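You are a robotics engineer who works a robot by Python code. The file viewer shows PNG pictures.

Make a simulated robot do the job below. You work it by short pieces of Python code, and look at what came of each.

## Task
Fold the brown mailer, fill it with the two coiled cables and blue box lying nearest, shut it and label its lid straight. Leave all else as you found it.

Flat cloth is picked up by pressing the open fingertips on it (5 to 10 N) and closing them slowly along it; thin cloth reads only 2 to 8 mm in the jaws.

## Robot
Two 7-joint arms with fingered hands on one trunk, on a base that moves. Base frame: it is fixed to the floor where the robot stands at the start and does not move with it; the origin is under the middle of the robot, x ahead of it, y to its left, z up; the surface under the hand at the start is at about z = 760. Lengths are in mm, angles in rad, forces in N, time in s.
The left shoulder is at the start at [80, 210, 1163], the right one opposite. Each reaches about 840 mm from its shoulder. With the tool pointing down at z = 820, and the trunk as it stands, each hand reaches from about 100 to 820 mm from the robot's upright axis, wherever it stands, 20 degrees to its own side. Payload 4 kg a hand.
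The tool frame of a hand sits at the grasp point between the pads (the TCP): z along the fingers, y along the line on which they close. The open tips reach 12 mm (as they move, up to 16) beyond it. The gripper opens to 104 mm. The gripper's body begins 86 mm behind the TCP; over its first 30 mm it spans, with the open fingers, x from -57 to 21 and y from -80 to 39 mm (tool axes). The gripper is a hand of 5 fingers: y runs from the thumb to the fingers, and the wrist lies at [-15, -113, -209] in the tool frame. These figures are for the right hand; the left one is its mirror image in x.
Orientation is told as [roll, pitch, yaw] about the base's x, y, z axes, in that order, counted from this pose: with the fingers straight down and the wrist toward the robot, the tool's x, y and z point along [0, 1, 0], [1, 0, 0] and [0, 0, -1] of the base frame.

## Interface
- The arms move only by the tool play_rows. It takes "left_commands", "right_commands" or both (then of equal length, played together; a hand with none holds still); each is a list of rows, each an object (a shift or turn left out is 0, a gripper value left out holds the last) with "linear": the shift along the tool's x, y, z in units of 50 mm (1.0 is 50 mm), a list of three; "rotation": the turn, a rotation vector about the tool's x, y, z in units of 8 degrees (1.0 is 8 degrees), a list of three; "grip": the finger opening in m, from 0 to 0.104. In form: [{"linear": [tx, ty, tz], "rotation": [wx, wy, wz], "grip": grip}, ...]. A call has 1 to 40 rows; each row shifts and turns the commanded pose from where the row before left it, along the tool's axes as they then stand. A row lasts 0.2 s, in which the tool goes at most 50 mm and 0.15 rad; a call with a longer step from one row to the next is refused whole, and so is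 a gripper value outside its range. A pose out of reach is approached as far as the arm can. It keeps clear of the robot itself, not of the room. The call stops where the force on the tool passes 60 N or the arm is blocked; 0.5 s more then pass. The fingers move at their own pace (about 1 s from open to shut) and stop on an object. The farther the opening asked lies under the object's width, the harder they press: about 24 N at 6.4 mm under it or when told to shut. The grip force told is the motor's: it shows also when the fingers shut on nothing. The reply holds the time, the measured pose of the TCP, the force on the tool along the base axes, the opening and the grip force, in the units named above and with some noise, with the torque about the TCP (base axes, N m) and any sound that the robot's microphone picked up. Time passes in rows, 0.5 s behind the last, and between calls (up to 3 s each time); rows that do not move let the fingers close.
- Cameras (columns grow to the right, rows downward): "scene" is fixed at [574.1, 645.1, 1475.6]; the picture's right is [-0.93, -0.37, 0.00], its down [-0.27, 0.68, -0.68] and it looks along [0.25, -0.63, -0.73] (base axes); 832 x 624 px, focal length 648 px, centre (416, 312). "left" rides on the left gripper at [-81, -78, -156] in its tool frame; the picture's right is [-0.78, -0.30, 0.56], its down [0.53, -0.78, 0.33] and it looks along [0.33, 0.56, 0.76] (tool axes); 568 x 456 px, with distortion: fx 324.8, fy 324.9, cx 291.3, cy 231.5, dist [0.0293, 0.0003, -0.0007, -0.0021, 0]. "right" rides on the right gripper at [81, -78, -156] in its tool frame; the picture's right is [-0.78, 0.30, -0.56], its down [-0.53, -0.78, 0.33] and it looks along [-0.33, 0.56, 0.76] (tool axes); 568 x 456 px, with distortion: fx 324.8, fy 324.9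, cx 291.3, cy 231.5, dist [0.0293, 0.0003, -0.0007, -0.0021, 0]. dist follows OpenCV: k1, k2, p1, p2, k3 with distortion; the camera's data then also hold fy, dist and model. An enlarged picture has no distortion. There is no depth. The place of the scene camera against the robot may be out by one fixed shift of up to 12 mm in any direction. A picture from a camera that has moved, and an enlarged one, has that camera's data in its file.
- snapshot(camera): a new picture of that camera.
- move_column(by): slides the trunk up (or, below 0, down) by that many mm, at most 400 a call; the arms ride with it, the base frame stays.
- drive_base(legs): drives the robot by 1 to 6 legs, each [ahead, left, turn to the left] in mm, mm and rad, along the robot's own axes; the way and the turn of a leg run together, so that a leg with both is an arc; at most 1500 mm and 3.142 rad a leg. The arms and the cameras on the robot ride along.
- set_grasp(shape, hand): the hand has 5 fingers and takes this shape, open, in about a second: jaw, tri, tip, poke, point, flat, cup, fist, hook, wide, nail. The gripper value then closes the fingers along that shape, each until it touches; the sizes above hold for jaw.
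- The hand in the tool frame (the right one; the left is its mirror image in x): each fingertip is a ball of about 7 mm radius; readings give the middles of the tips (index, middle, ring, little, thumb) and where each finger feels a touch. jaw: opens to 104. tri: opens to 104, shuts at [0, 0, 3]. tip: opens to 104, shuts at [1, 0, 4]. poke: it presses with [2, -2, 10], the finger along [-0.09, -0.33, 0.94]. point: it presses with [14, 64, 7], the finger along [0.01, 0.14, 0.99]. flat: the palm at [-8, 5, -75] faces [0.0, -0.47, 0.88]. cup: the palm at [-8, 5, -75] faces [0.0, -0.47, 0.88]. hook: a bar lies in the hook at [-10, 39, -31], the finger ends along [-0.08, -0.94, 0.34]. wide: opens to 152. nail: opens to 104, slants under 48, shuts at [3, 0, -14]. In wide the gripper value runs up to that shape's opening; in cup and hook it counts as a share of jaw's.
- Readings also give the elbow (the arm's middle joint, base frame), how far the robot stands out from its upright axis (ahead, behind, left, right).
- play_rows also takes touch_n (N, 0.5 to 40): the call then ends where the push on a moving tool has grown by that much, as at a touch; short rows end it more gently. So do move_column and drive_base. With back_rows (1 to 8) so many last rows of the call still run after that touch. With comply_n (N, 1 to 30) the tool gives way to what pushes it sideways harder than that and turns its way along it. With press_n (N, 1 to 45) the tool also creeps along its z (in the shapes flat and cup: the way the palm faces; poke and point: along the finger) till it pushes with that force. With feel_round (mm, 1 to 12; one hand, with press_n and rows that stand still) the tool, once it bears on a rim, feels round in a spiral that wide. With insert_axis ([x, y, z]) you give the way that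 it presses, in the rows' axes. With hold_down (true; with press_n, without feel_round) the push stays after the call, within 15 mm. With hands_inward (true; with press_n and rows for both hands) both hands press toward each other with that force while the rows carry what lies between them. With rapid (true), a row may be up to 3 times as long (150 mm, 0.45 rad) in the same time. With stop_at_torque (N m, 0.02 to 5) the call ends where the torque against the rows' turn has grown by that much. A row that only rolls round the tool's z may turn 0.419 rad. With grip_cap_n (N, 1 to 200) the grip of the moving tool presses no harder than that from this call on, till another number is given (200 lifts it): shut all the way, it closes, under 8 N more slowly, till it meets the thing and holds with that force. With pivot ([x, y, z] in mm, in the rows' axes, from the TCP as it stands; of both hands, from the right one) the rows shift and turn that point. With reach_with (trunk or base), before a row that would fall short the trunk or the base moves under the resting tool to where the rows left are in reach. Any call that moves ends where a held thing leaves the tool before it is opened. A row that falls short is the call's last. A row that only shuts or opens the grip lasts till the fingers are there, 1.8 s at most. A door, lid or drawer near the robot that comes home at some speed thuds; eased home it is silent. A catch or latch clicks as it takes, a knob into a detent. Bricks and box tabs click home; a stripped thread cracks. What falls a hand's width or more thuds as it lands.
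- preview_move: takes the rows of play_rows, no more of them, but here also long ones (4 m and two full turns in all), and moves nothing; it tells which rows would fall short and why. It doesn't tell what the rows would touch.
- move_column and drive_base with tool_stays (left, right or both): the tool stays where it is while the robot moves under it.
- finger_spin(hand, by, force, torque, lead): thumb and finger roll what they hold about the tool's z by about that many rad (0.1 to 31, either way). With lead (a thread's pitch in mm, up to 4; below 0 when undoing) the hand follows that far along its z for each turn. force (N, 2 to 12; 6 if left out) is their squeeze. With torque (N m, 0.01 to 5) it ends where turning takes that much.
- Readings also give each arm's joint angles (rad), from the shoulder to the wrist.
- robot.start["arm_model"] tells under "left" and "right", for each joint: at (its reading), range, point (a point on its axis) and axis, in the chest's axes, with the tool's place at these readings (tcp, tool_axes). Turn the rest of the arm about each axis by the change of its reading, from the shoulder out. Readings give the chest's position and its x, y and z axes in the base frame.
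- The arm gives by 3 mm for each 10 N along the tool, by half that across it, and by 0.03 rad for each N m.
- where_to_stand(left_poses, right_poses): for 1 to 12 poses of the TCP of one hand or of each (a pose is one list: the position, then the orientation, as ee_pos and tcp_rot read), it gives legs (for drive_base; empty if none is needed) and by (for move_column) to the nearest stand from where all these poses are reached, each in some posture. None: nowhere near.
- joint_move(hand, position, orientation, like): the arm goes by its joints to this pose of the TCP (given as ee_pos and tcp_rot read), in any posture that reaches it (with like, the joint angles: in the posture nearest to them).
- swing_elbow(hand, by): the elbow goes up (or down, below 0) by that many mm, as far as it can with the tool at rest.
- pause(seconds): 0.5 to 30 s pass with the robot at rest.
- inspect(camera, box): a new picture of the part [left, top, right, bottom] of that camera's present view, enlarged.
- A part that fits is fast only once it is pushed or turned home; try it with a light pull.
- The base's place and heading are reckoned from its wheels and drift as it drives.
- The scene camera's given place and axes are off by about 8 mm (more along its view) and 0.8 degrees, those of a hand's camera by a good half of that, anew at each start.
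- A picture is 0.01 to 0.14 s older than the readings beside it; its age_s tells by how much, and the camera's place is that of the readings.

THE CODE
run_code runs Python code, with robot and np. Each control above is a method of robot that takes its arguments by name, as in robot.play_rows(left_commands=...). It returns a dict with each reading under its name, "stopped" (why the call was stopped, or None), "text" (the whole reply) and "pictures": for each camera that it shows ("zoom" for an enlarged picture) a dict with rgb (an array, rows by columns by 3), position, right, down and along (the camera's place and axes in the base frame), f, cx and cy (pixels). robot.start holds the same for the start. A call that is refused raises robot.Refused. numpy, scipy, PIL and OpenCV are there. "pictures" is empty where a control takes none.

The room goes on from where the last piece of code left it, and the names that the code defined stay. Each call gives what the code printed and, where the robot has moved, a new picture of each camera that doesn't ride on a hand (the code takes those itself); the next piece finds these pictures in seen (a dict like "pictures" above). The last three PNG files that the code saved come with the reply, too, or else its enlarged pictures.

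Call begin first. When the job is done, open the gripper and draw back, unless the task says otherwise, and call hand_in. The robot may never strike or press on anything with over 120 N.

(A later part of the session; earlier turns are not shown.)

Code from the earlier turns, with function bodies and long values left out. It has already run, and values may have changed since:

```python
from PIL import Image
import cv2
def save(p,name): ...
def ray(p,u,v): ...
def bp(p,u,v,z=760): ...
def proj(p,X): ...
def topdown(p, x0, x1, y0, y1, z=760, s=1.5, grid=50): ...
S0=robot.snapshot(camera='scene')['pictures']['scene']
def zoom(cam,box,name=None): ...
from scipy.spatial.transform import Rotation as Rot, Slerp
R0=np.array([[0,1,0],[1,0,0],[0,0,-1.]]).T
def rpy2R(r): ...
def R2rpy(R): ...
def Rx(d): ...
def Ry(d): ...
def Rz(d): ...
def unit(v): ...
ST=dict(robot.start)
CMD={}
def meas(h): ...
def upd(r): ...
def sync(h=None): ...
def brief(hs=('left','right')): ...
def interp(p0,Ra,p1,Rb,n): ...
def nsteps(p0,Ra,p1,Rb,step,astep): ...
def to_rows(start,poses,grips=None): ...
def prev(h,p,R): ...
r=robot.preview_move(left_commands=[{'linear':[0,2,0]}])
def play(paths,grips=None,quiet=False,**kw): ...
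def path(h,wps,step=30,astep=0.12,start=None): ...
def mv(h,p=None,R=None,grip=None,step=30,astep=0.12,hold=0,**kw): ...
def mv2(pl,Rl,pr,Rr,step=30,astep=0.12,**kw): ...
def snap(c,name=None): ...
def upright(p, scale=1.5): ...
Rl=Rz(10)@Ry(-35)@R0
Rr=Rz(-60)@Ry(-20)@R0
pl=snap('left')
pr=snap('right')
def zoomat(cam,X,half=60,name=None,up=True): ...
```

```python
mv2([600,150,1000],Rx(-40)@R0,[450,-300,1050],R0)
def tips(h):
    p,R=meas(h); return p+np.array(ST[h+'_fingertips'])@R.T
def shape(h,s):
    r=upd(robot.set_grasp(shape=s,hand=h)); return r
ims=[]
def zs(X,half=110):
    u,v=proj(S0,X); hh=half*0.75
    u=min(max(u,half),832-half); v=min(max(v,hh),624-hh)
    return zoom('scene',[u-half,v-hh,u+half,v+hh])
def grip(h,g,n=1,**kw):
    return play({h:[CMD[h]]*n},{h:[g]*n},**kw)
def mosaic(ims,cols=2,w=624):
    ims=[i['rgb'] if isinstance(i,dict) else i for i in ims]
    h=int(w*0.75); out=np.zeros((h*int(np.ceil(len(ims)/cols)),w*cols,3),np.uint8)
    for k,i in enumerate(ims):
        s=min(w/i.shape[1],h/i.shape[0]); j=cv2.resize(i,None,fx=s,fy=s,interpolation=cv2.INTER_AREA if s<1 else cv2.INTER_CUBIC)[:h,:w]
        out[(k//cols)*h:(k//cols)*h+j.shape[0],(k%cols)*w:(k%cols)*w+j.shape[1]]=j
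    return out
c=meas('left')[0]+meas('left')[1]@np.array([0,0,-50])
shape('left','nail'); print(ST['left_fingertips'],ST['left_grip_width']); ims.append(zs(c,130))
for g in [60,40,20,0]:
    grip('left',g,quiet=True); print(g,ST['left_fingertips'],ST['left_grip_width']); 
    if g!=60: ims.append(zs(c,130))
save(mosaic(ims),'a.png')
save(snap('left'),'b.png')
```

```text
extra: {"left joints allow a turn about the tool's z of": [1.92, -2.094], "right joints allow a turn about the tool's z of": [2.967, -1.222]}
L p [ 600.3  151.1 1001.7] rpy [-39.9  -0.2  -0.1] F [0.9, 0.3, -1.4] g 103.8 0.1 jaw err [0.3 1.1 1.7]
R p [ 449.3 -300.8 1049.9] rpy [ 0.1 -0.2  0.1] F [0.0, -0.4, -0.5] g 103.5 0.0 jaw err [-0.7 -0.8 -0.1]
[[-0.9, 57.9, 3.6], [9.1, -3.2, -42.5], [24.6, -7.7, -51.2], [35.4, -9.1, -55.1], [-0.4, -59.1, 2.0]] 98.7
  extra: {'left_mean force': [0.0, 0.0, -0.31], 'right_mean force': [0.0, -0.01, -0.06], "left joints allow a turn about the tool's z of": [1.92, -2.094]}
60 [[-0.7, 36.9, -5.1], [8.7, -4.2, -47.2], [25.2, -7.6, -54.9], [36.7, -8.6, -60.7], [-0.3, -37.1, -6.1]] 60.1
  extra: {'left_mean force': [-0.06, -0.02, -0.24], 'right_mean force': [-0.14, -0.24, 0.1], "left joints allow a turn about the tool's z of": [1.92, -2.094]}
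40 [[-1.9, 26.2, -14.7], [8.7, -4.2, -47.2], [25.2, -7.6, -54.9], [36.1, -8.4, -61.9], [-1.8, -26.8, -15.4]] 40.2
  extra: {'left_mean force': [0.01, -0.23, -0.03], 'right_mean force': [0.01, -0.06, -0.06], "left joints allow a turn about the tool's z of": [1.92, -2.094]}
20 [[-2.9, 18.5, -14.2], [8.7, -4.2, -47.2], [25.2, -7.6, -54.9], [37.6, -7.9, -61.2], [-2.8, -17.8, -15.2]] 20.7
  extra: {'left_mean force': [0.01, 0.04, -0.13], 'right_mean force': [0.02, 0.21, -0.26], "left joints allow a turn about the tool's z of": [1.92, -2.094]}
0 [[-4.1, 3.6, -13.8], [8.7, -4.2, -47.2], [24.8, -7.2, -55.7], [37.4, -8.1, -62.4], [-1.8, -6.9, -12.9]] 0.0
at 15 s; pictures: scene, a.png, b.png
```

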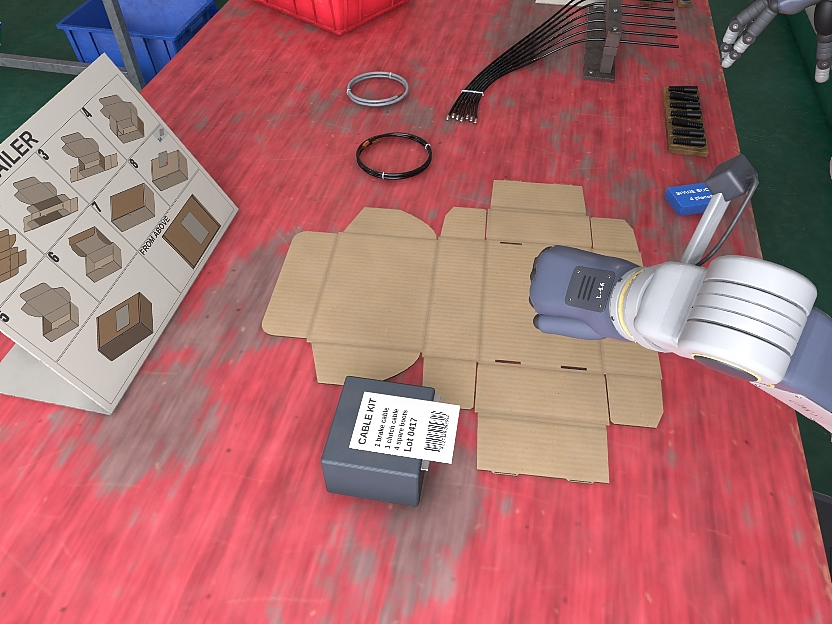

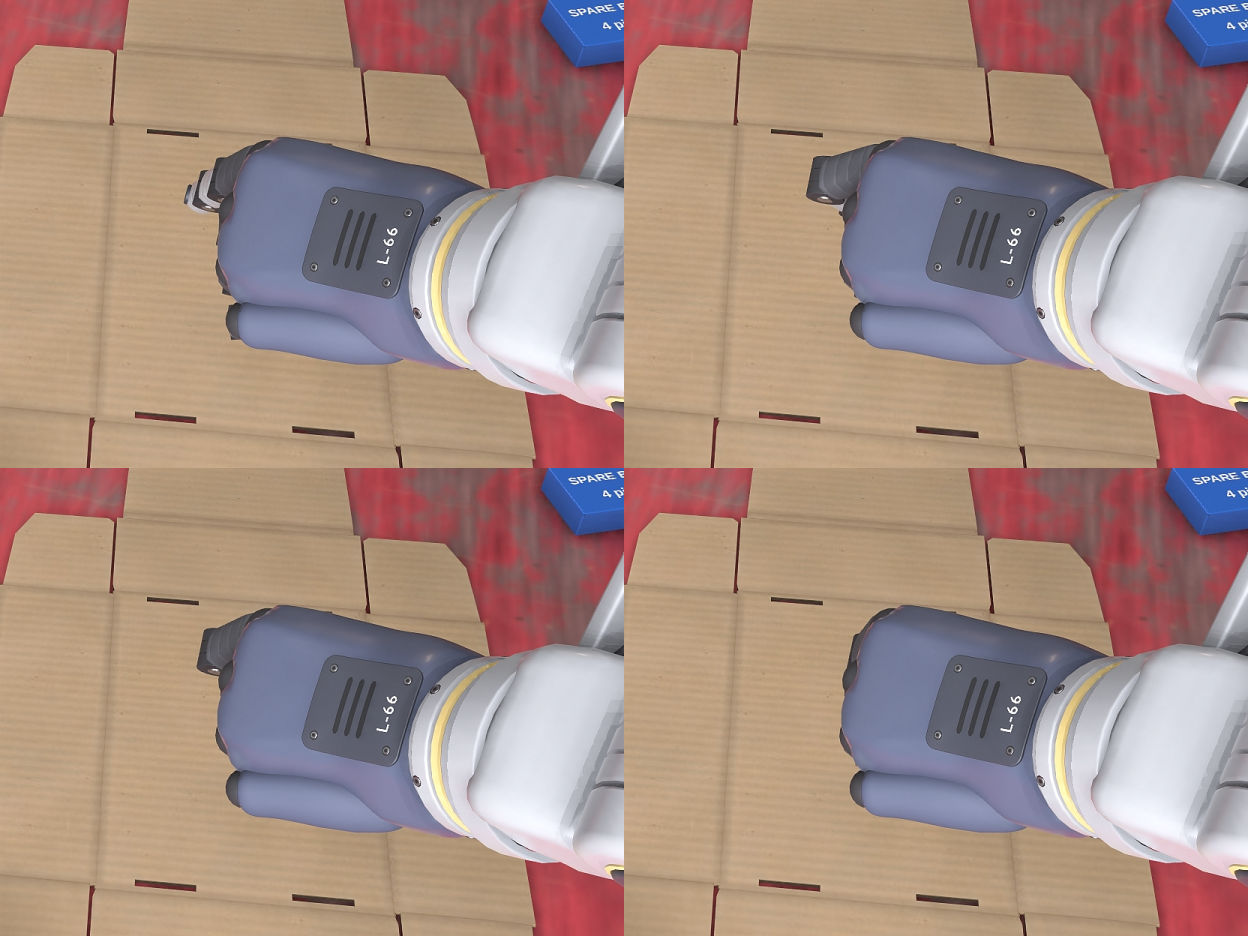

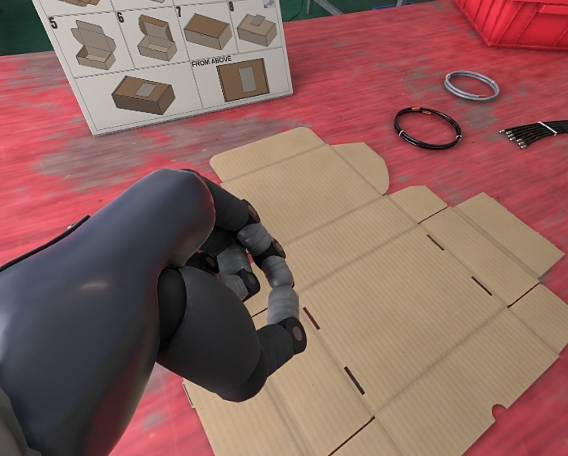

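```python
_play=play
def play(paths,grips=None,quiet=False,**kw):
    n=max(len(v) for v in paths.values()); grips=dict(grips or {}); paths=dict(paths)
    for h in paths:
        paths[h]=list(paths[h])+[paths[h][-1]]*(n-len(paths[h]))
        if h in grips: grips[h]=list(grips[h])+[grips[h][-1]]*(n-len(grips[h]))
    for i in range(0,n,40):
        a={h+'_commands':to_rows(CMD[h],paths[h][i:i+40],grips[h][i:i+40] if h in grips else None) for h in paths}
        r=upd(robot.play_rows(**a,**kw))
        for h in paths: CMD[h]=paths[h][min(i+40,n)-1]
        extra={k:v for k,v in r.items() if k not in robot.start and v is not None and 'joints allow' not in k and 'mean force' not in k}
        if extra: print('  extra:',{k:(v if not isinstance(v,str) else v[:400]) for k,v in extra.items()})
        if r['stopped'] or any(k in kw for k in ('press_n','comply_n')):
            if r['stopped']: print('  STOPPED:',r['stopped'])
            for h in paths: sync(h)
            if r['stopped']: break
    if not quiet: brief(list(paths))
    return r
mv2([480,350,1050],R0,[640,-20,1000],Rx(45)@R0)
c=meas('right')[0]+meas('right')[1]@np.array([0,-10,-50])
ims=[]
for s,gs in [('jaw',[104,0]),('nail',[104,40,0]),('poke',[None]),('point',[None]),('flat',[None]),('hook',[104,0]),('tip',[104,0]),('wide',[152,60]),('fist',[None]),('cup',[None])]:
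    shape('right',s)
    for g in gs:
        if g is not None: grip('right',g,quiet=True)
        print(s,g,ST['right_fingertips'],ST['right_grip_width'])
        z=zs(c,150); cv2.putText(z['rgb'],f'{s} {g}',(10,40),0,1.2,(255,255,255),2); ims.append(z)
HS=ims
save(mosaic(ims[:6],3,520),'a.png');save(mosaic(ims[6:12],3,520),'b.png');save(mosaic(ims[12:],2,520),'c.png')
```

```text
L p [ 478.4  350.8 1050.2] rpy [-0.5 -0.1  0.2] F [-0.2, 0.5, -0.1] g 0.0 24.3 nail err [-1.6  0.8  0.2]
R p [ 639.3  -19.2 1002.4] rpy [45.  -0.2 -0.2] F [1.0, 0.1, 0.5] g 103.5 0.0 jaw err [-0.7  0.8  2.4]
jaw 104 [[6.1, 57.5, 2.8], [-10.4, 59.2, 4.1], [-27.6, 59.5, -0.4], [-43.0, 57.1, -19.0], [0.0, -59.0, 1.5]] 103.5
jaw 0 [[6.7, 3.7, 4.2], [-10.9, 3.2, 4.1], [-26.8, 4.4, 0.8], [-42.2, 4.7, -11.5], [0.5, -6.1, 3.3]] 0.0
nail 104 [[1.0, 58.5, 2.2], [-8.7, -4.3, -47.2], [-25.2, -7.0, -55.2], [-36.3, -8.6, -61.0], [0.5, -60.1, 1.5]] 99.3
nail 40 [[1.4, 27.3, -15.0], [-8.7, -4.3, -47.2], [-25.1, -6.2, -55.7], [-36.6, -7.9, -60.1], [0.6, -27.8, -14.4]] 41.0
nail 0 [[4.4, 5.0, -12.7], [-8.7, -4.3, -47.2], [-25.1, -6.2, -55.7], [-36.6, -7.9, -60.1], [1.8, -6.5, -14.6]] 0.0
poke None [[1.9, 2.5, 4.1], [-8.7, -3.7, -44.5], [-24.9, -7.9, -49.2], [-38.1, -8.9, -54.7], [11.0, 0.6, -39.4]] 0.0
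point None [[12.9, 60.4, 1.6], [-10.5, -6.7, -51.9], [-25.4, -11.1, -58.4], [-37.3, -11.1, -60.4], [18.7, 32.9, -26.2]] 0.0
flat None [[11.9, 92.3, -18.9], [-10.2, 103.6, -16.6], [-32.5, 90.3, -16.6], [-54.8, 66.2, -28.0], [42.6, 55.6, -47.2]] 0.0
hook 104 [[7.7, 32.7, -17.6], [-10.4, 37.5, -11.2], [-27.9, 31.4, -16.6], [-45.8, 21.6, -30.1], [48.9, 49.2, -41.8]] 39.9
hook 0 [[6.6, 3.2, -53.8], [-9.9, 4.1, -53.7], [-27.3, 0.2, -56.2], [-44.3, -2.3, -61.6], [40.1, 53.7, -44.6]] 1.3
tip 104 [[-0.5, 59.4, 2.5], [-8.9, -3.1, -47.2], [-25.0, -6.1, -55.4], [-36.2, -8.0, -62.3], [0.2, -60.4, 1.1]] 98.0
tip 0 [[2.2, 2.5, 4.3], [-8.9, -3.1, -47.2], [-25.0, -6.1, -55.4], [-36.2, -8.0, -62.3], [-0.3, -8.8, 3.5]] 0.1
wide 152 [[6.6, 82.7, -14.9], [-10.9, 83.4, -12.8], [-28.0, 83.3, -17.2], [-45.4, 76.4, -35.0], [-0.2, -84.3, -14.9]] 151.8
wide 60 [[5.9, 37.1, 4.0], [-11.6, 37.6, 3.3], [-28.2, 37.7, -0.5], [-43.0, 39.1, -12.1], [-0.1, -36.3, 3.0]] 58.6
fist None [[5.2, -5.6, -56.0], [-9.3, -7.6, -52.3], [-24.7, -10.4, -56.9], [-38.0, -11.2, -61.4], [20.9, 21.0, -19.9]] 0.1
cup None [[17.9, 91.6, -19.0], [-10.2, 106.5, -20.3], [-37.1, 95.7, -22.0], [-62.7, 66.6, -28.6], [53.2, 38.5, -33.3]] 49.5
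at 48 s; pictures: scene, a.png, b.png, c.png
```

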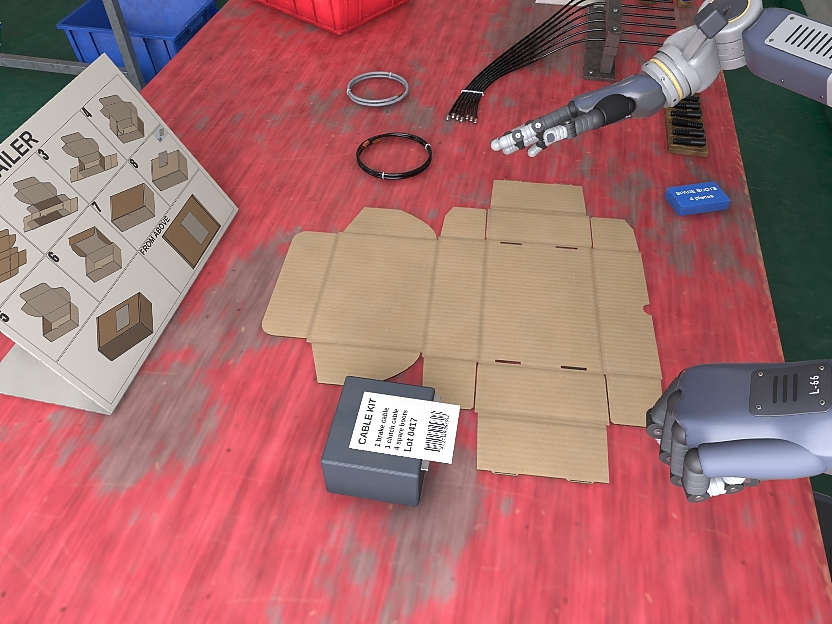

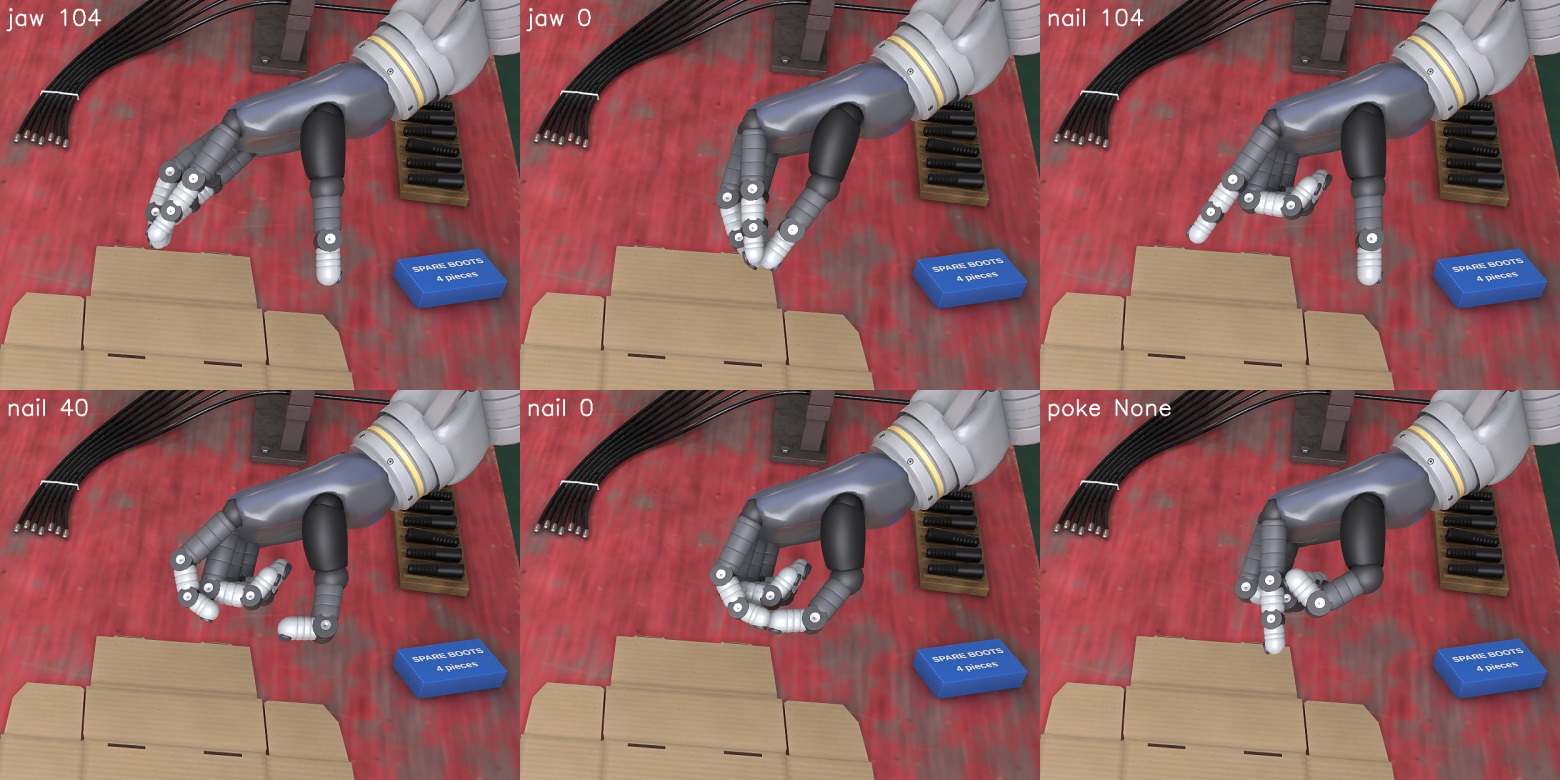

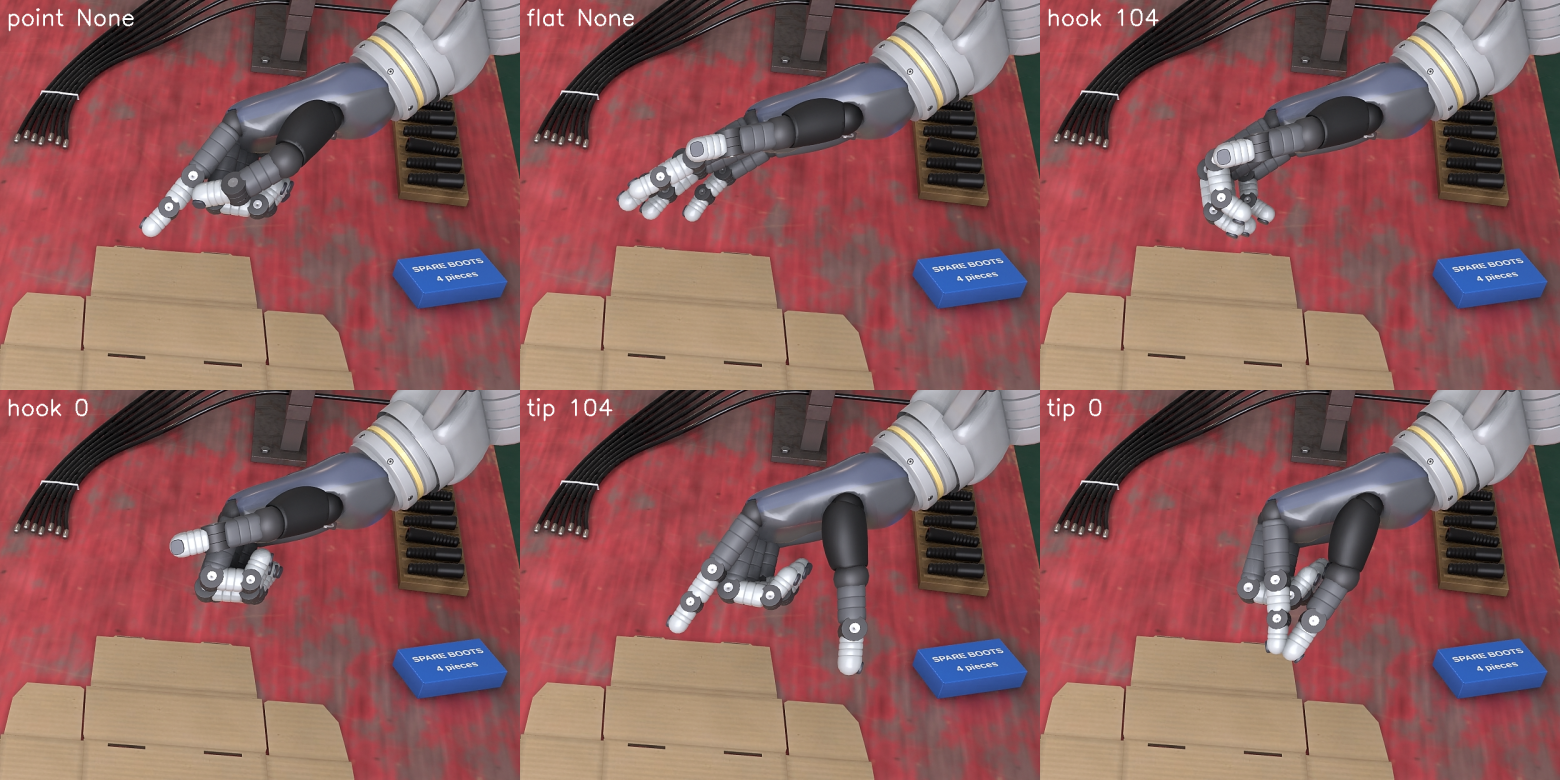

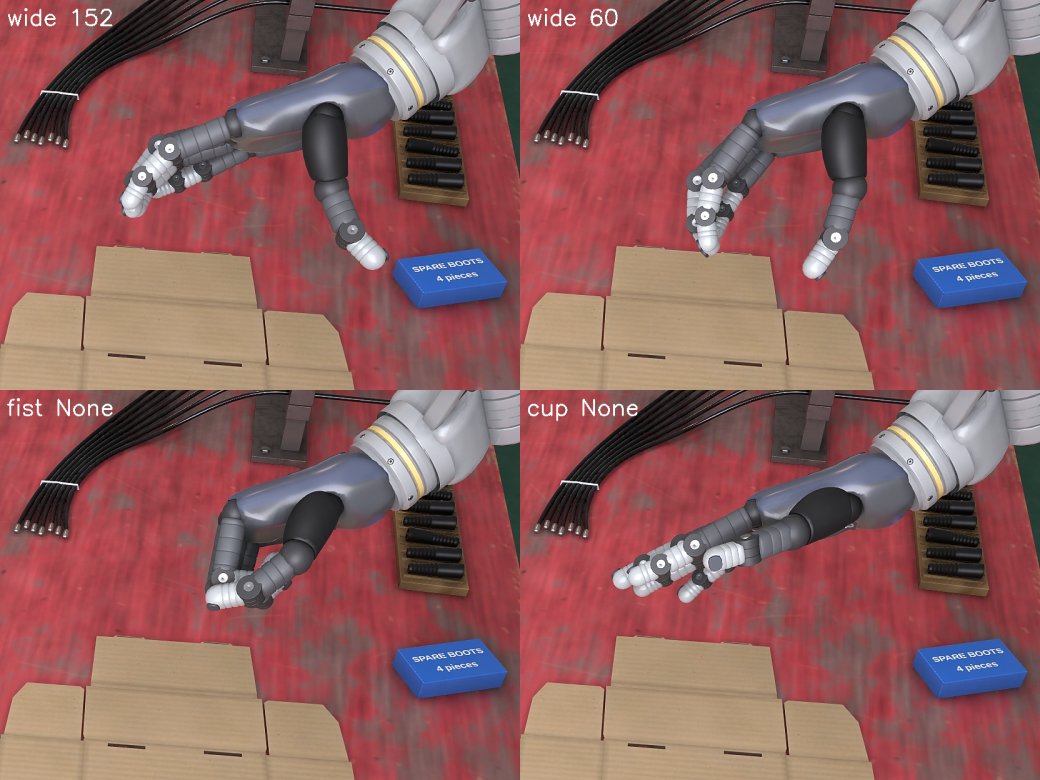

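```python
shape('right','poke'); shape('left','poke')
def touch(h,d,dist,n=3,step=2.0,quiet=True,**kw):
    p,R=CMD[h]; P=path(h,[(p+unit(d)*dist,R)],step)
    return play({h:P},touch_n=n,quiet=quiet,**kw)
TT=[]
for h,xy in [('right',(420,-150)),('right',(650,-70)),('right',(720,-420)),('left',(450,200)),('left',(620,20))]:
    mv(h,[xy[0],xy[1],850],R0,quiet=True); mv(h,[xy[0],xy[1],785],R0,quiet=True,hold=1)
    r=touch(h,[0,0,-1],22,n=2,step=1.0)
    r=upd(robot.pause(seconds=0.5)); 
    print(h,xy,tips(h)[0],ST[h+'_ee_pos'],ST[h+'_force'],r.get(h+'_mean force'),ST[h+'_elbow'])
    print([l for l in r['text'].split('\n') if 'touch' in l or 'feel' in l])
    z=zs(tips(h)[0],70); TT.append((h,tips(h)[0],z))
    mv(h,CMD[h][0]+[0,0,80],quiet=True)
    if xy==(720,-420): mv(h,[550,-380,950],quiet=True)
ims=[]
for h,t,z in TT:
    im=z['rgb'].copy(); u,v=proj(z,t); cv2.circle(im,(int(u),int(v)),int(7*z['f']/np.linalg.norm(t-z['position'])),(0,255,0),1); ims.append(im)
save(mosaic(ims,3,520),'a.png')
```

```text
extra: {'right_touch': [[4.7, 3.7, 10.8], None, None, None, None], 'stopped in row 17 (right hand)': "the force on the tool changed by as much as was asked; the commanded pose now lies on the row's line, as far along as the tool got"}
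  STOPPED: stopped in row 17 (right hand): the force on the tool changed by as much as was asked; the commanded pose now lies on the row's line, as far along as the tool got
right (420, -150) [ 417.21 -148.11  766.89] [418.0, -150.4, 769.9] [-1.2, 0.3, 0.4] [0.34, -0.36, 0.44] [83.8, 40.4, 997.0]
['right_touch: [[6.7, 2.3, 10.5], -, -, -, -]']
  extra: {'right_touch': [[4.6, 2.7, 10.8], None, None, None, None], 'stopped in row 15 (right hand)': "the force on the tool changed by as much as was asked; the commanded pose now lies on the row's line, as far along as the tool got"}
  STOPPED: stopped in row 15 (right hand): the force on the tool changed by as much as was asked; the commanded pose now lies on the row's line, as far along as the tool got
right (650, -70) [648.5 -67.7 771.8] [650.2, -69.7, 774.7] [-0.5, -0.3, 0.2] [-0.05, -0.19, 0.88] [250.2, 0.4, 1035.5]
[]
  extra: {'right_touch': [[4.8, 3.6, 11.0], None, None, None, None], 'stopped in row 14 (right hand)': "the force on the tool changed by as much as was asked; the commanded pose now lies on the row's line, as far along as the tool got"}
  STOPPED: stopped in row 14 (right hand): the force on the tool changed by as much as was asked; the commanded pose now lies on the row's line, as far along as the tool got
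right (720, -420) [ 719.6 -416.6  768.5] [719.2, -418.6, 770.9] [-0.2, -0.6, 1.7] [0.27, 0.32, 1.15] [348.4, -298.6, 1068.0]
['right_touch: [[5.0, 4.2, 10.8], -, -, -, -]']
  extra: {'left_touch': [[-5.4, 3.3, 10.7], None, None, None, None], 'stopped in row 20 (left hand)': "the force on the tool changed by as much as was asked; the commanded pose now lies on the row's line, as far along as the tool got"}
  STOPPED: stopped in row 20 (left hand): the force on the tool changed by as much as was asked; the commanded pose now lies on the row's line, as far along as the tool got
left (450, 200) [451.01 195.58 769.01] [450.3, 197.1, 771.6] [-0.4, 0.0, 0.5] [-0.3, -0.41, 0.72] [60.8, 201.9, 865.0]
['left_touch: [[-4.4, 3.6, 10.5], -, -, -, -]']
  extra: {'stopped in row 12 (left hand)': "the force on the tool changed by as much as was asked; the commanded pose now lies on the row's line, as far along as the tool got"}
  STOPPED: stopped in row 12 (left hand): the force on the tool changed by as much as was asked; the commanded pose now lies on the row's line, as far along as the tool got
left (620, 20) [619.7   19.52 770.49] [620.0, 21.5, 774.0] [0.1, 0.2, -0.3] [0.4, 0.02, -0.21] [287.3, 241.5, 949.6]
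[]
at 100 s; pictures: scene, a.png
```

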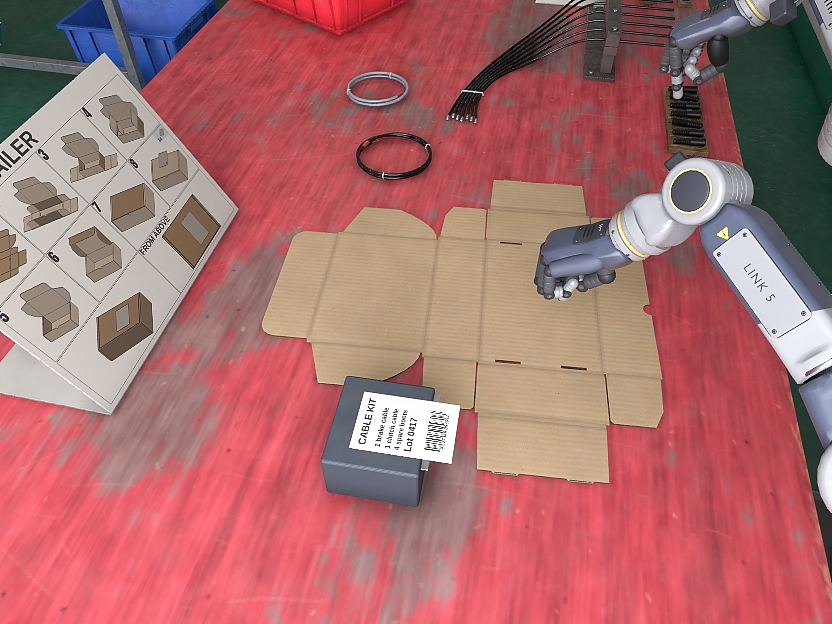

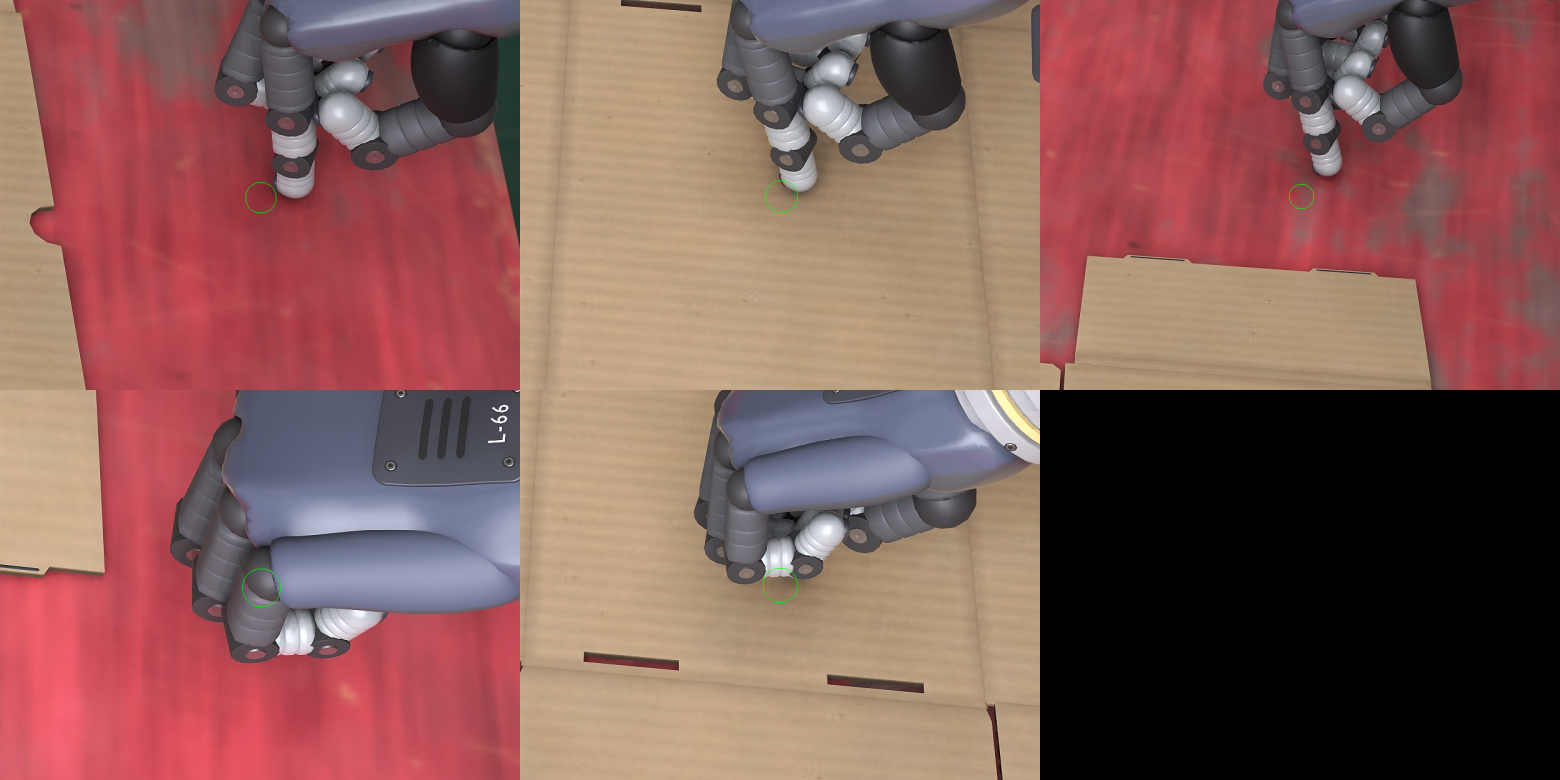

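```python
VIEWS=[]
def view(h):
    upd(robot.pause(seconds=0.5)); p=snap(h); p['hand']=h; p['tp'],p['tR']=meas(h); return p
def rp(r,p,y): return rpy2R(np.radians([r,p,y]))
shape('right','fist'); shape('left','fist')
mv('left',[560,220,950],R0,quiet=True)
L=[([560,230,950],(0,0,0)),([520,250,930],(-15,10,-25)),([620,260,1000],(-25,15,-10)),([520,330,930],(0,15,25)),([640,180,980],(10,10,-40)),([480,260,900],(-30,-10,10))]
for p,o in L:
    mv2(p,rp(*o),[p[0],-p[1]-130,p[2]],rp(-o[0],o[1],-o[2]),quiet=True)
    for h in ['left','right']: VIEWS.append(view(h))
    print(ST['left_elbow'],ST['right_elbow']); brief()
mv2([420,330,1050],R0,[420,-380,1080],R0)
S0=snap('scene')
save(mosaic(VIEWS,4,400),'a.png')
```

```text
[245.4, 351.3, 958.7] [350.2, -95.8, 1099.0]
L p [562.2 229.6 950.1] rpy [ 0.  -0.1 -0.3] F [-0.4, 0.2, -0.8] g 96.2 0.0 fist err [ 2.2 -0.4  0.1]
R p [ 560.6 -359.   949.6] rpy [0.1 0.1 0. ] F [-0.3, -0.1, 0.3] g 95.7 0.0 fist err [ 0.6  1.  -0.4]
[234.0, 369.6, 960.8] [376.1, -198.4, 1112.1]
L p [521.5 249.8 928.9] rpy [-14.8   9.6 -25.1] F [-0.5, 0.0, 0.8] g 96.2 0.1 fist err [ 1.5 -0.2 -1.1]
R p [ 520.4 -382.3  930.9] rpy [14.8 10.1 24.8] F [0.1, -0.6, -0.4] g 95.7 0.0 fist err [ 0.4 -2.3  0.9]
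[317.7, 359.7, 1052.6] [369.8, -280.2, 1168.2]
L p [621.3 259.2 998.3] rpy [-25.2  14.9 -10.5] F [0.3, -0.2, 0.1] g 96.2 0.0 fist err [ 1.3 -0.8 -1.7]
R p [ 622.  -389.5 1000. ] rpy [25.  14.8 10.3] F [-0.1, -0.6, -0.7] g 95.7 0.1 fist err [2.  0.5 0. ]
[234.4, 388.3, 974.5] [369.1, -172.9, 1091.1]
L p [522.2 331.4 928.5] rpy [-0.2 15.  24.5] F [-0.7, 0.2, 0.3] g 96.2 0.1 fist err [ 2.2  1.4 -1.5]
R p [ 522.3 -459.7  930.2] rpy [  0.   15.2 -25. ] F [-0.2, 0.4, -0.2] g 95.7 0.1 fist err [2.3 0.3 0.2]
[332.4, 337.1, 1061.1] [367.1, -133.0, 1118.3]
L p [641.2 179.2 978.9] rpy [ 10.   10.  -40.6] F [0.5, 0.4, 0.2] g 96.2 0.2 fist err [ 1.2 -0.8 -1.1]
R p [ 640.3 -310.1  979.5] rpy [-9.9 10.  40. ] F [0.5, -0.2, 1.0] g 95.7 0.1 fist err [ 0.3 -0.1 -0.5]
[93.0, 262.2, 869.6] [371.7, -189.8, 1096.6]
L p [481. 260. 899.] rpy [-30.  -10.1  10. ] F [0.0, 0.0, -0.4] g 96.2 0.0 fist err [ 1.  0. -1.]
R p [ 481.5 -390.3  900.2] rpy [ 30.  -10.1  -9.9] F [-0.1, 0.3, 0.2] g 95.7 0.0 fist err [ 1.5 -0.3  0.2]
L p [ 421.6  331.1 1051.1] rpy [-0.1 -0.1 -0.3] F [-0.1, -0.2, -0.7] g 96.2 0.1 fist err [1.6 1.1 1.1]
R p [ 421.2 -379.4 1080.5] rpy [ 0.1 -0.1 -0.1] F [-0.2, 0.3, -0.7] g 95.7 0.1 fist err [1.2 0.6 0.5]
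at 126 s; pictures: scene, a.png
```

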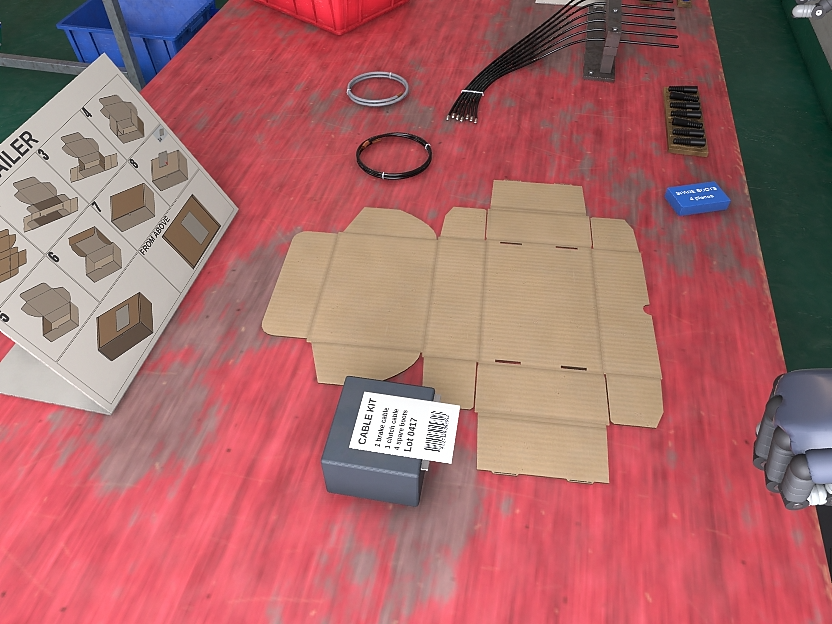

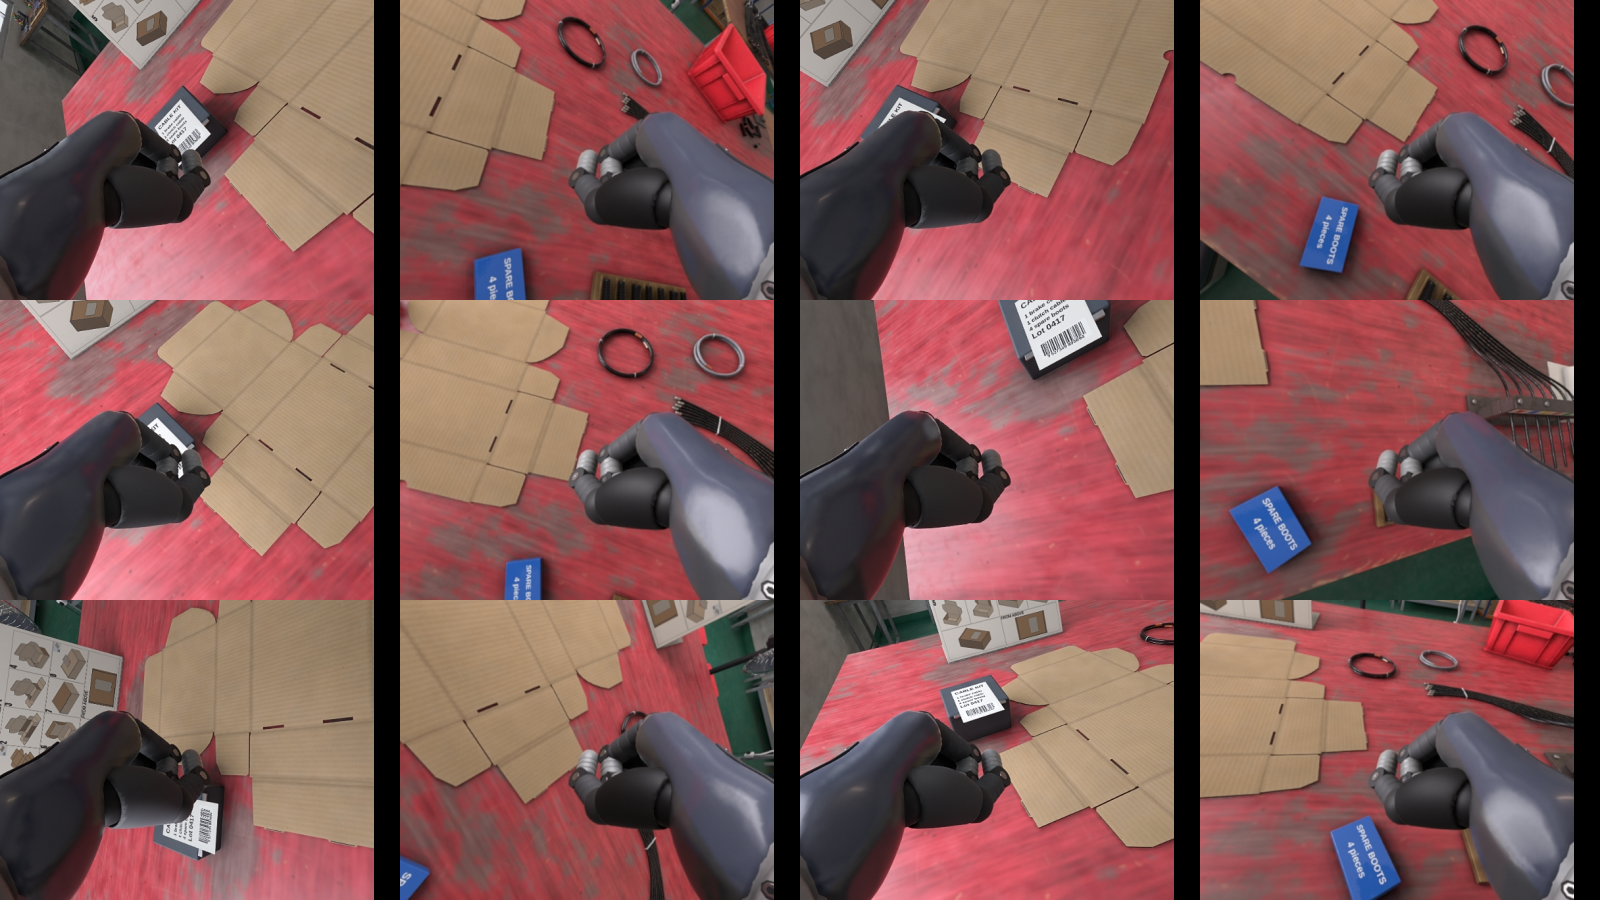

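```python
from scipy.optimize import least_squares
def hires(k=2):
    W,H=832,624; out=np.zeros((H*k,W*k,3),np.uint8)
    for i in range(k):
        for j in range(k):
            z=zoom('scene',[j*W//k,i*H//k,(j+1)*W//k,(i+1)*H//k])
            if i==0 and j==0: z0=z
            out[i*H:(i+1)*H,j*W:(j+1)*W]=z['rgb'][:H,:W]
    p=dict(z0); p['rgb']=out; return p
SH=hires(2); print({k:v for k,v in SH.items() if k!='rgb'})
X0,X1,Y0,Y1=280,1300,-750,560
def rect(p,z=761,s=1.0):
    H=int((X1-X0)*s);W=int((Y1-Y0)*s)
    X,Y=np.meshgrid(X1-(np.arange(H)+.5)/s,Y1-(np.arange(W)+.5)/s,indexing='ij'); P=np.stack([X,Y,np.full_like(X,z)],-1)
    uv=proj(p,P).astype(np.float32); D=P-p['position']; dep=D@p['along']
    h,w=p['rgb'].shape[:2]
    ok=(dep>50)&(uv[...,0]>2)&(uv[...,0]<w-3)&(uv[...,1]>2)&(uv[...,1]<h-3)&(dep/np.linalg.norm(D,axis=-1)>0.6)
    im=cv2.remap(p['rgb'],uv[...,0],uv[...,1],cv2.INTER_LINEAR)
    return im,ok
def feat(im):
    f=im.astype(np.float32)+5; g=np.log(f[...,0])-np.log(f[...,1])
    g=cv2.GaussianBlur(g,(0,0),1.5); return g-cv2.GaussianBlur(g,(0,0),12)
def handmask(p):
    im=p['rgb'].astype(int); m=(im[...,0]>im[...,2]*1.12)&(im[...,0]>70)
    return cv2.morphologyEx(m.astype(np.uint8),cv2.MORPH_CLOSE,np.ones((9,9)))
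def match(p,ref,reff,refok,rad=30,hw=24,stride=30,thr=0.75):
    im,ok=rect(p); q=dict(p); q['rgb']=np.repeat(handmask(p)[...,None]*255,3,2); m=rect(q)[0][...,0]>250; ok&=m
    f=feat(im); out=[]
    for v in range(hw+rad,f.shape[0]-hw-rad,stride):
        for u in range(hw+rad,f.shape[1]-hw-rad,stride):
            if not ok[v-hw:v+hw+1,u-hw:u+hw+1].all() or not refok[v-hw-rad:v+hw+rad+1,u-hw-rad:u+hw+rad+1].all(): continue
            t=f[v-hw:v+hw+1,u-hw:u+hw+1]
            gy,gx=np.gradient(t); M=np.array([[(gx*gx).mean(),(gx*gy).mean()],[(gx*gy).mean(),(gy*gy).mean()]]); e=np.linalg.eigvalsh(M)
            if e[0]<2e-5 or e[0]/e[1]<0.12: continue
            c=cv2.matchTemplate(reff[v-hw-rad:v+hw+rad+1,u-hw-rad:u+hw+rad+1],t,cv2.TM_CCOEFF_NORMED)
            _,mx,_,(a,b)=cv2.minMaxLoc(c)
            if mx<thr or a in (0,2*rad) or b in (0,2*rad): continue
            da=0.5*(c[b,a-1]-c[b,a+1])/(c[b,a-1]-2*c[b,a]+c[b,a+1]); db=0.5*(c[b-1,a]-c[b+1,a])/(c[b-1,a]-2*c[b,a]+c[b+1,a])
            Pa=np.array([X1-(v+.5),Y1-(u+.5),761]); Pb=np.array([X1-(v+b+db-rad+.5),Y1-(u+a+da-rad+.5),761])
            col=im[v-hw:v+hw+1,u-hw:u+hw+1].astype(float); card=(col[...,1]>0.7*col[...,0])&(col[...,2]<0.85*col[...,1])
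            out.append((proj(p,Pa),proj(ref,Pb),763.0 if card.mean()>0.12 else 760.,mx,Pa,Pb))
    return out
ri,rok=rect(SH); rf=feat(ri)
MM=[match(p,SH,rf,rok) for p in VIEWS]
for m in MM: print(len(m), np.median([a[5]-a[4] for a in m],0) if m else None)
```

```text
{'position': array([ 574.1,  645.1, 1475.6]), 'right': array([-0.93, -0.37,  0.  ]), 'down': array([-0.27,  0.68, -0.68]), 'along': array([ 0.25, -0.63, -0.73]), 'f': 1295.9, 'cx': 832.0, 'cy': 624.0, 'age_s': 0.075}
code11:16: RuntimeWarning: overflow encountered in cast
  uv=proj(p,P).astype(np.float32); D=P-p['position']; dep=D@p['along']
59 [  3.42 -13.69   0.  ]
7 [ -6.57 -28.13   0.  ]
80 [  4.73 -12.71   0.  ]
29 [ -6.63 -21.82   0.  ]
97 [  6.13 -13.78   0.  ]
21 [ -8.47 -23.29   0.  ]
22 [-0.25 -6.    0.  ]
2 [24.64 -2.69  0.  ]
43 [ -0.12 -15.03   0.  ]
38 [  5.22 -27.     0.  ]
79 [ 11.8  -15.67   0.  ]
13 [ -7.91 -25.2    0.  ]
at 126 s; pictures: 151_zoom.png, 152_zoom.png, 153_zoom.png
```

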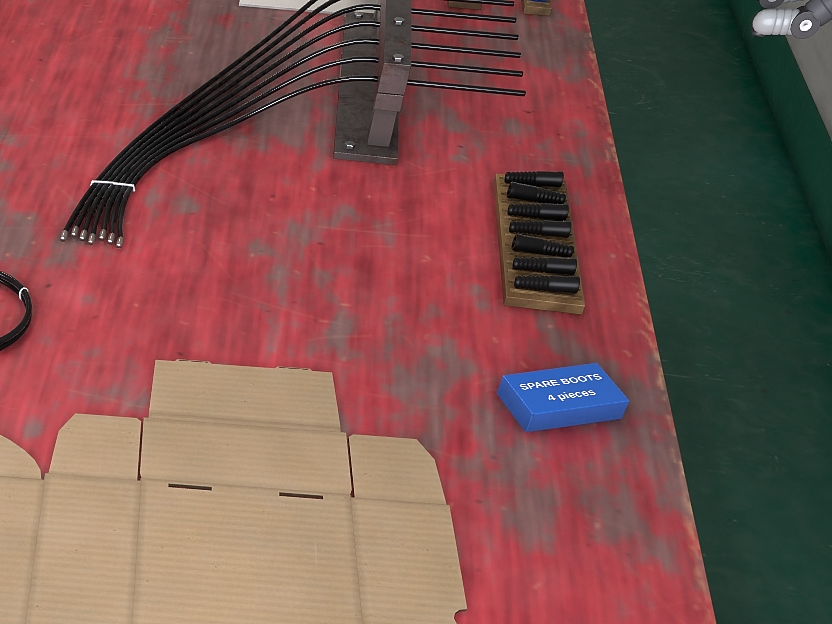

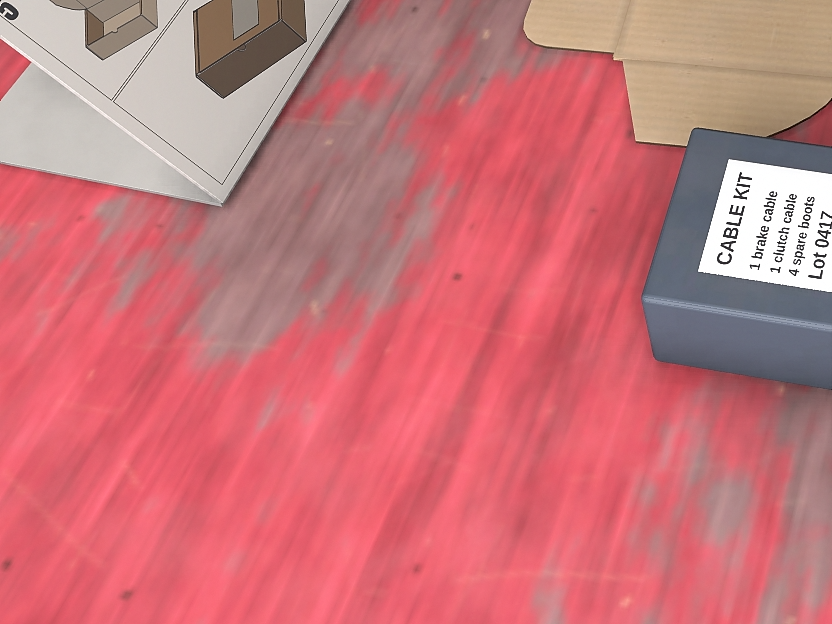

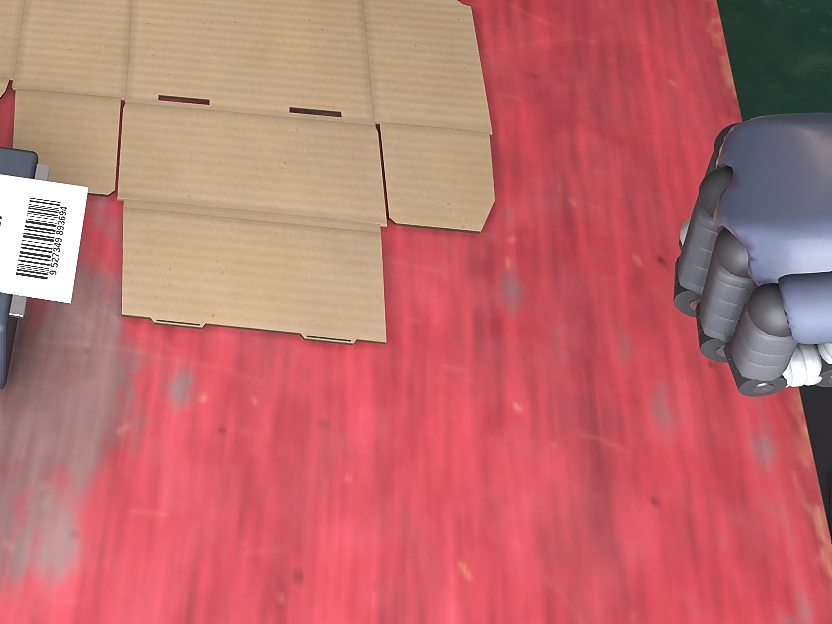

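```python
COR={'scene':np.zeros(6),'left':np.zeros(6),'right':np.zeros(6)}
def corr(p,cam,c=None):
    c=COR[cam] if c is None else c
    q=dict(p); A=np.array([p['right'],p['down'],p['along']]).T
    q['position']=np.array(p['position'])+A@c[:3]; B=A@Rot.from_rotvec(c[3:]/1000).as_matrix()
    q['right'],q['down'],q['along']=B.T; q['cam']=cam; return q
def rays(p,uv):
    uv=np.asarray(uv,float).reshape(-1,2)
    if p.get('dist') is not None:
        K=np.array([[p['f'],0,p['cx']],[0,p.get('fy',p['f']),p['cy']],[0,0,1]])
        xy=cv2.undistortPoints(uv[:,None],K,np.array(p['dist'],float))[:,0]
    else: xy=(uv-[p['cx'],p['cy']])/p['f']
    return p['along']+xy[:,:1]*p['right']+xy[:,1:]*p['down']
def bps(p,uv,z):
    d=rays(p,uv); return p['position']+d*((z-p['position'][2])/d[:,2])[:,None]
TIPOBS=[(TT[0],(295,181)),(TT[1],(279,175)),(TT[2],(287,163))]
def resid(x,det=False):
    C={'scene':x[:6],'left':x[6:12],'right':x[12:18]}; s=corr(SH,'scene',C['scene']); out=[]
    for i,(p,m) in enumerate(zip(VIEWS,MM)):
        if len(m)<3: continue
        q=corr(p,p['hand'],C[p['hand']]+x[18+6*i:24+6*i]); z=np.array([a[2] for a in m])
        P=bps(s,[a[1] for a in m],z); e=proj(q,P)-np.array([a[0] for a in m]); out.append(e.ravel())
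        if det: print(i,len(m),np.median(np.linalg.norm(e,axis=1)).round(2),x[18+6*i:24+6*i])
    for (h,t,z),uv in TIPOBS:
        e=(proj(corr(z,'scene',C['scene']),t)-np.array(uv)/0.625)/4.5; out.append(e*1.5)
        if det: print('tip',e)
    return np.concatenate(out)
def full(x):
    e=resid(x); e=np.sign(e)*np.sqrt(2*np.log1p(e*e/2/0.5)*0.5)
    return np.concatenate([e,x[:3]/12,x[3:6]/14,x[6:9]/4,x[9:12]/8,x[12:15]/4,x[15:18]/8,(x[18:].reshape(-1,6)/[.5,.5,.5,1.5,1.5,1.5]).ravel()])
x=np.zeros(18+6*len(VIEWS))
def lin(x):
    e=resid(x); e=np.sign(e)*np.sqrt(2*(np.sqrt(1+e*e)-1)); return np.concatenate([e,full(x)[len(e):]])
for it in range(2):
    x=least_squares(lin,x,max_nfev=30).x; x=least_squares(full,x,max_nfev=30).x
    COR={'scene':x[:6],'left':x[6:12],'right':x[12:18]}; print(COR); resid(x,it==1)
    if it==0:
        sc=corr(SH,'scene'); ri,rok=rect(sc); rf=feat(ri)
        MM=[match(corr(p,p['hand']),sc,rf,rok,rad=10,stride=24,thr=0.7) for p in VIEWS]
SC=corr(SH,'scene')
save(topdown(SC,300,1200,-600,400,z=763.5,s=1.3),'a.png')
```

```text
{'scene': array([  1.97,  -1.61,  15.  , -13.29,  -6.4 , -10.79]), 'left': array([ 2.46, -0.22,  3.2 ,  1.94,  0.98,  0.13]), 'right': array([ 3.69, -1.45,  1.14, -4.38,  2.97, -0.23])}
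{'scene': array([  0.63,  -4.45,  14.84, -16.47,  -5.96, -11.07]), 'left': array([ 2.13, -1.18,  3.35,  0.67,  0.29,  0.42]), 'right': array([ 3.99, -2.38,  3.25, -5.19,  0.18,  2.03])}
0 97 0.3 [ 0.14  0.63 -0.4  -0.88  1.19  0.47]
1 182 0.44 [ 0.23  0.07  0.32 -0.87  0.06 -0.41]
2 122 0.28 [-0.07 -0.07 -0.16 -0.17 -0.08 -0.36]
3 171 0.34 [ 0.04  0.34 -0.37  0.65  0.4   0.06]
4 167 0.18 [ 0.2  -0.08 -0.07 -0.42 -0.7   0.56]
5 194 0.32 [-0.19  0.62  0.16 -0.84 -0.17 -0.64]
6 48 0.25 [ 0.23 -0.18 -0.11  0.57  0.55 -0.37]
7 130 0.23 [ 0.35 -0.35  0.55  0.9   0.72 -0.17]
8 67 0.44 [-0.16  0.27  0.82 -0.11 -0.11  0.41]
9 135 0.38 [-0.07 -0.46 -0.64  1.45  0.34  1.19]
10 139 0.37 [-0.31 -0.59 -0.03  1.03 -0.84 -0.69]
11 164 0.67 [-0.3  -0.26  0.03 -1.47 -1.34  0.03]
tip [-0.28 -0.13]
tip [ 1.46 -0.88]
tip [ 0.97 -0.4 ]
at 126 s; pictures: a.png
```

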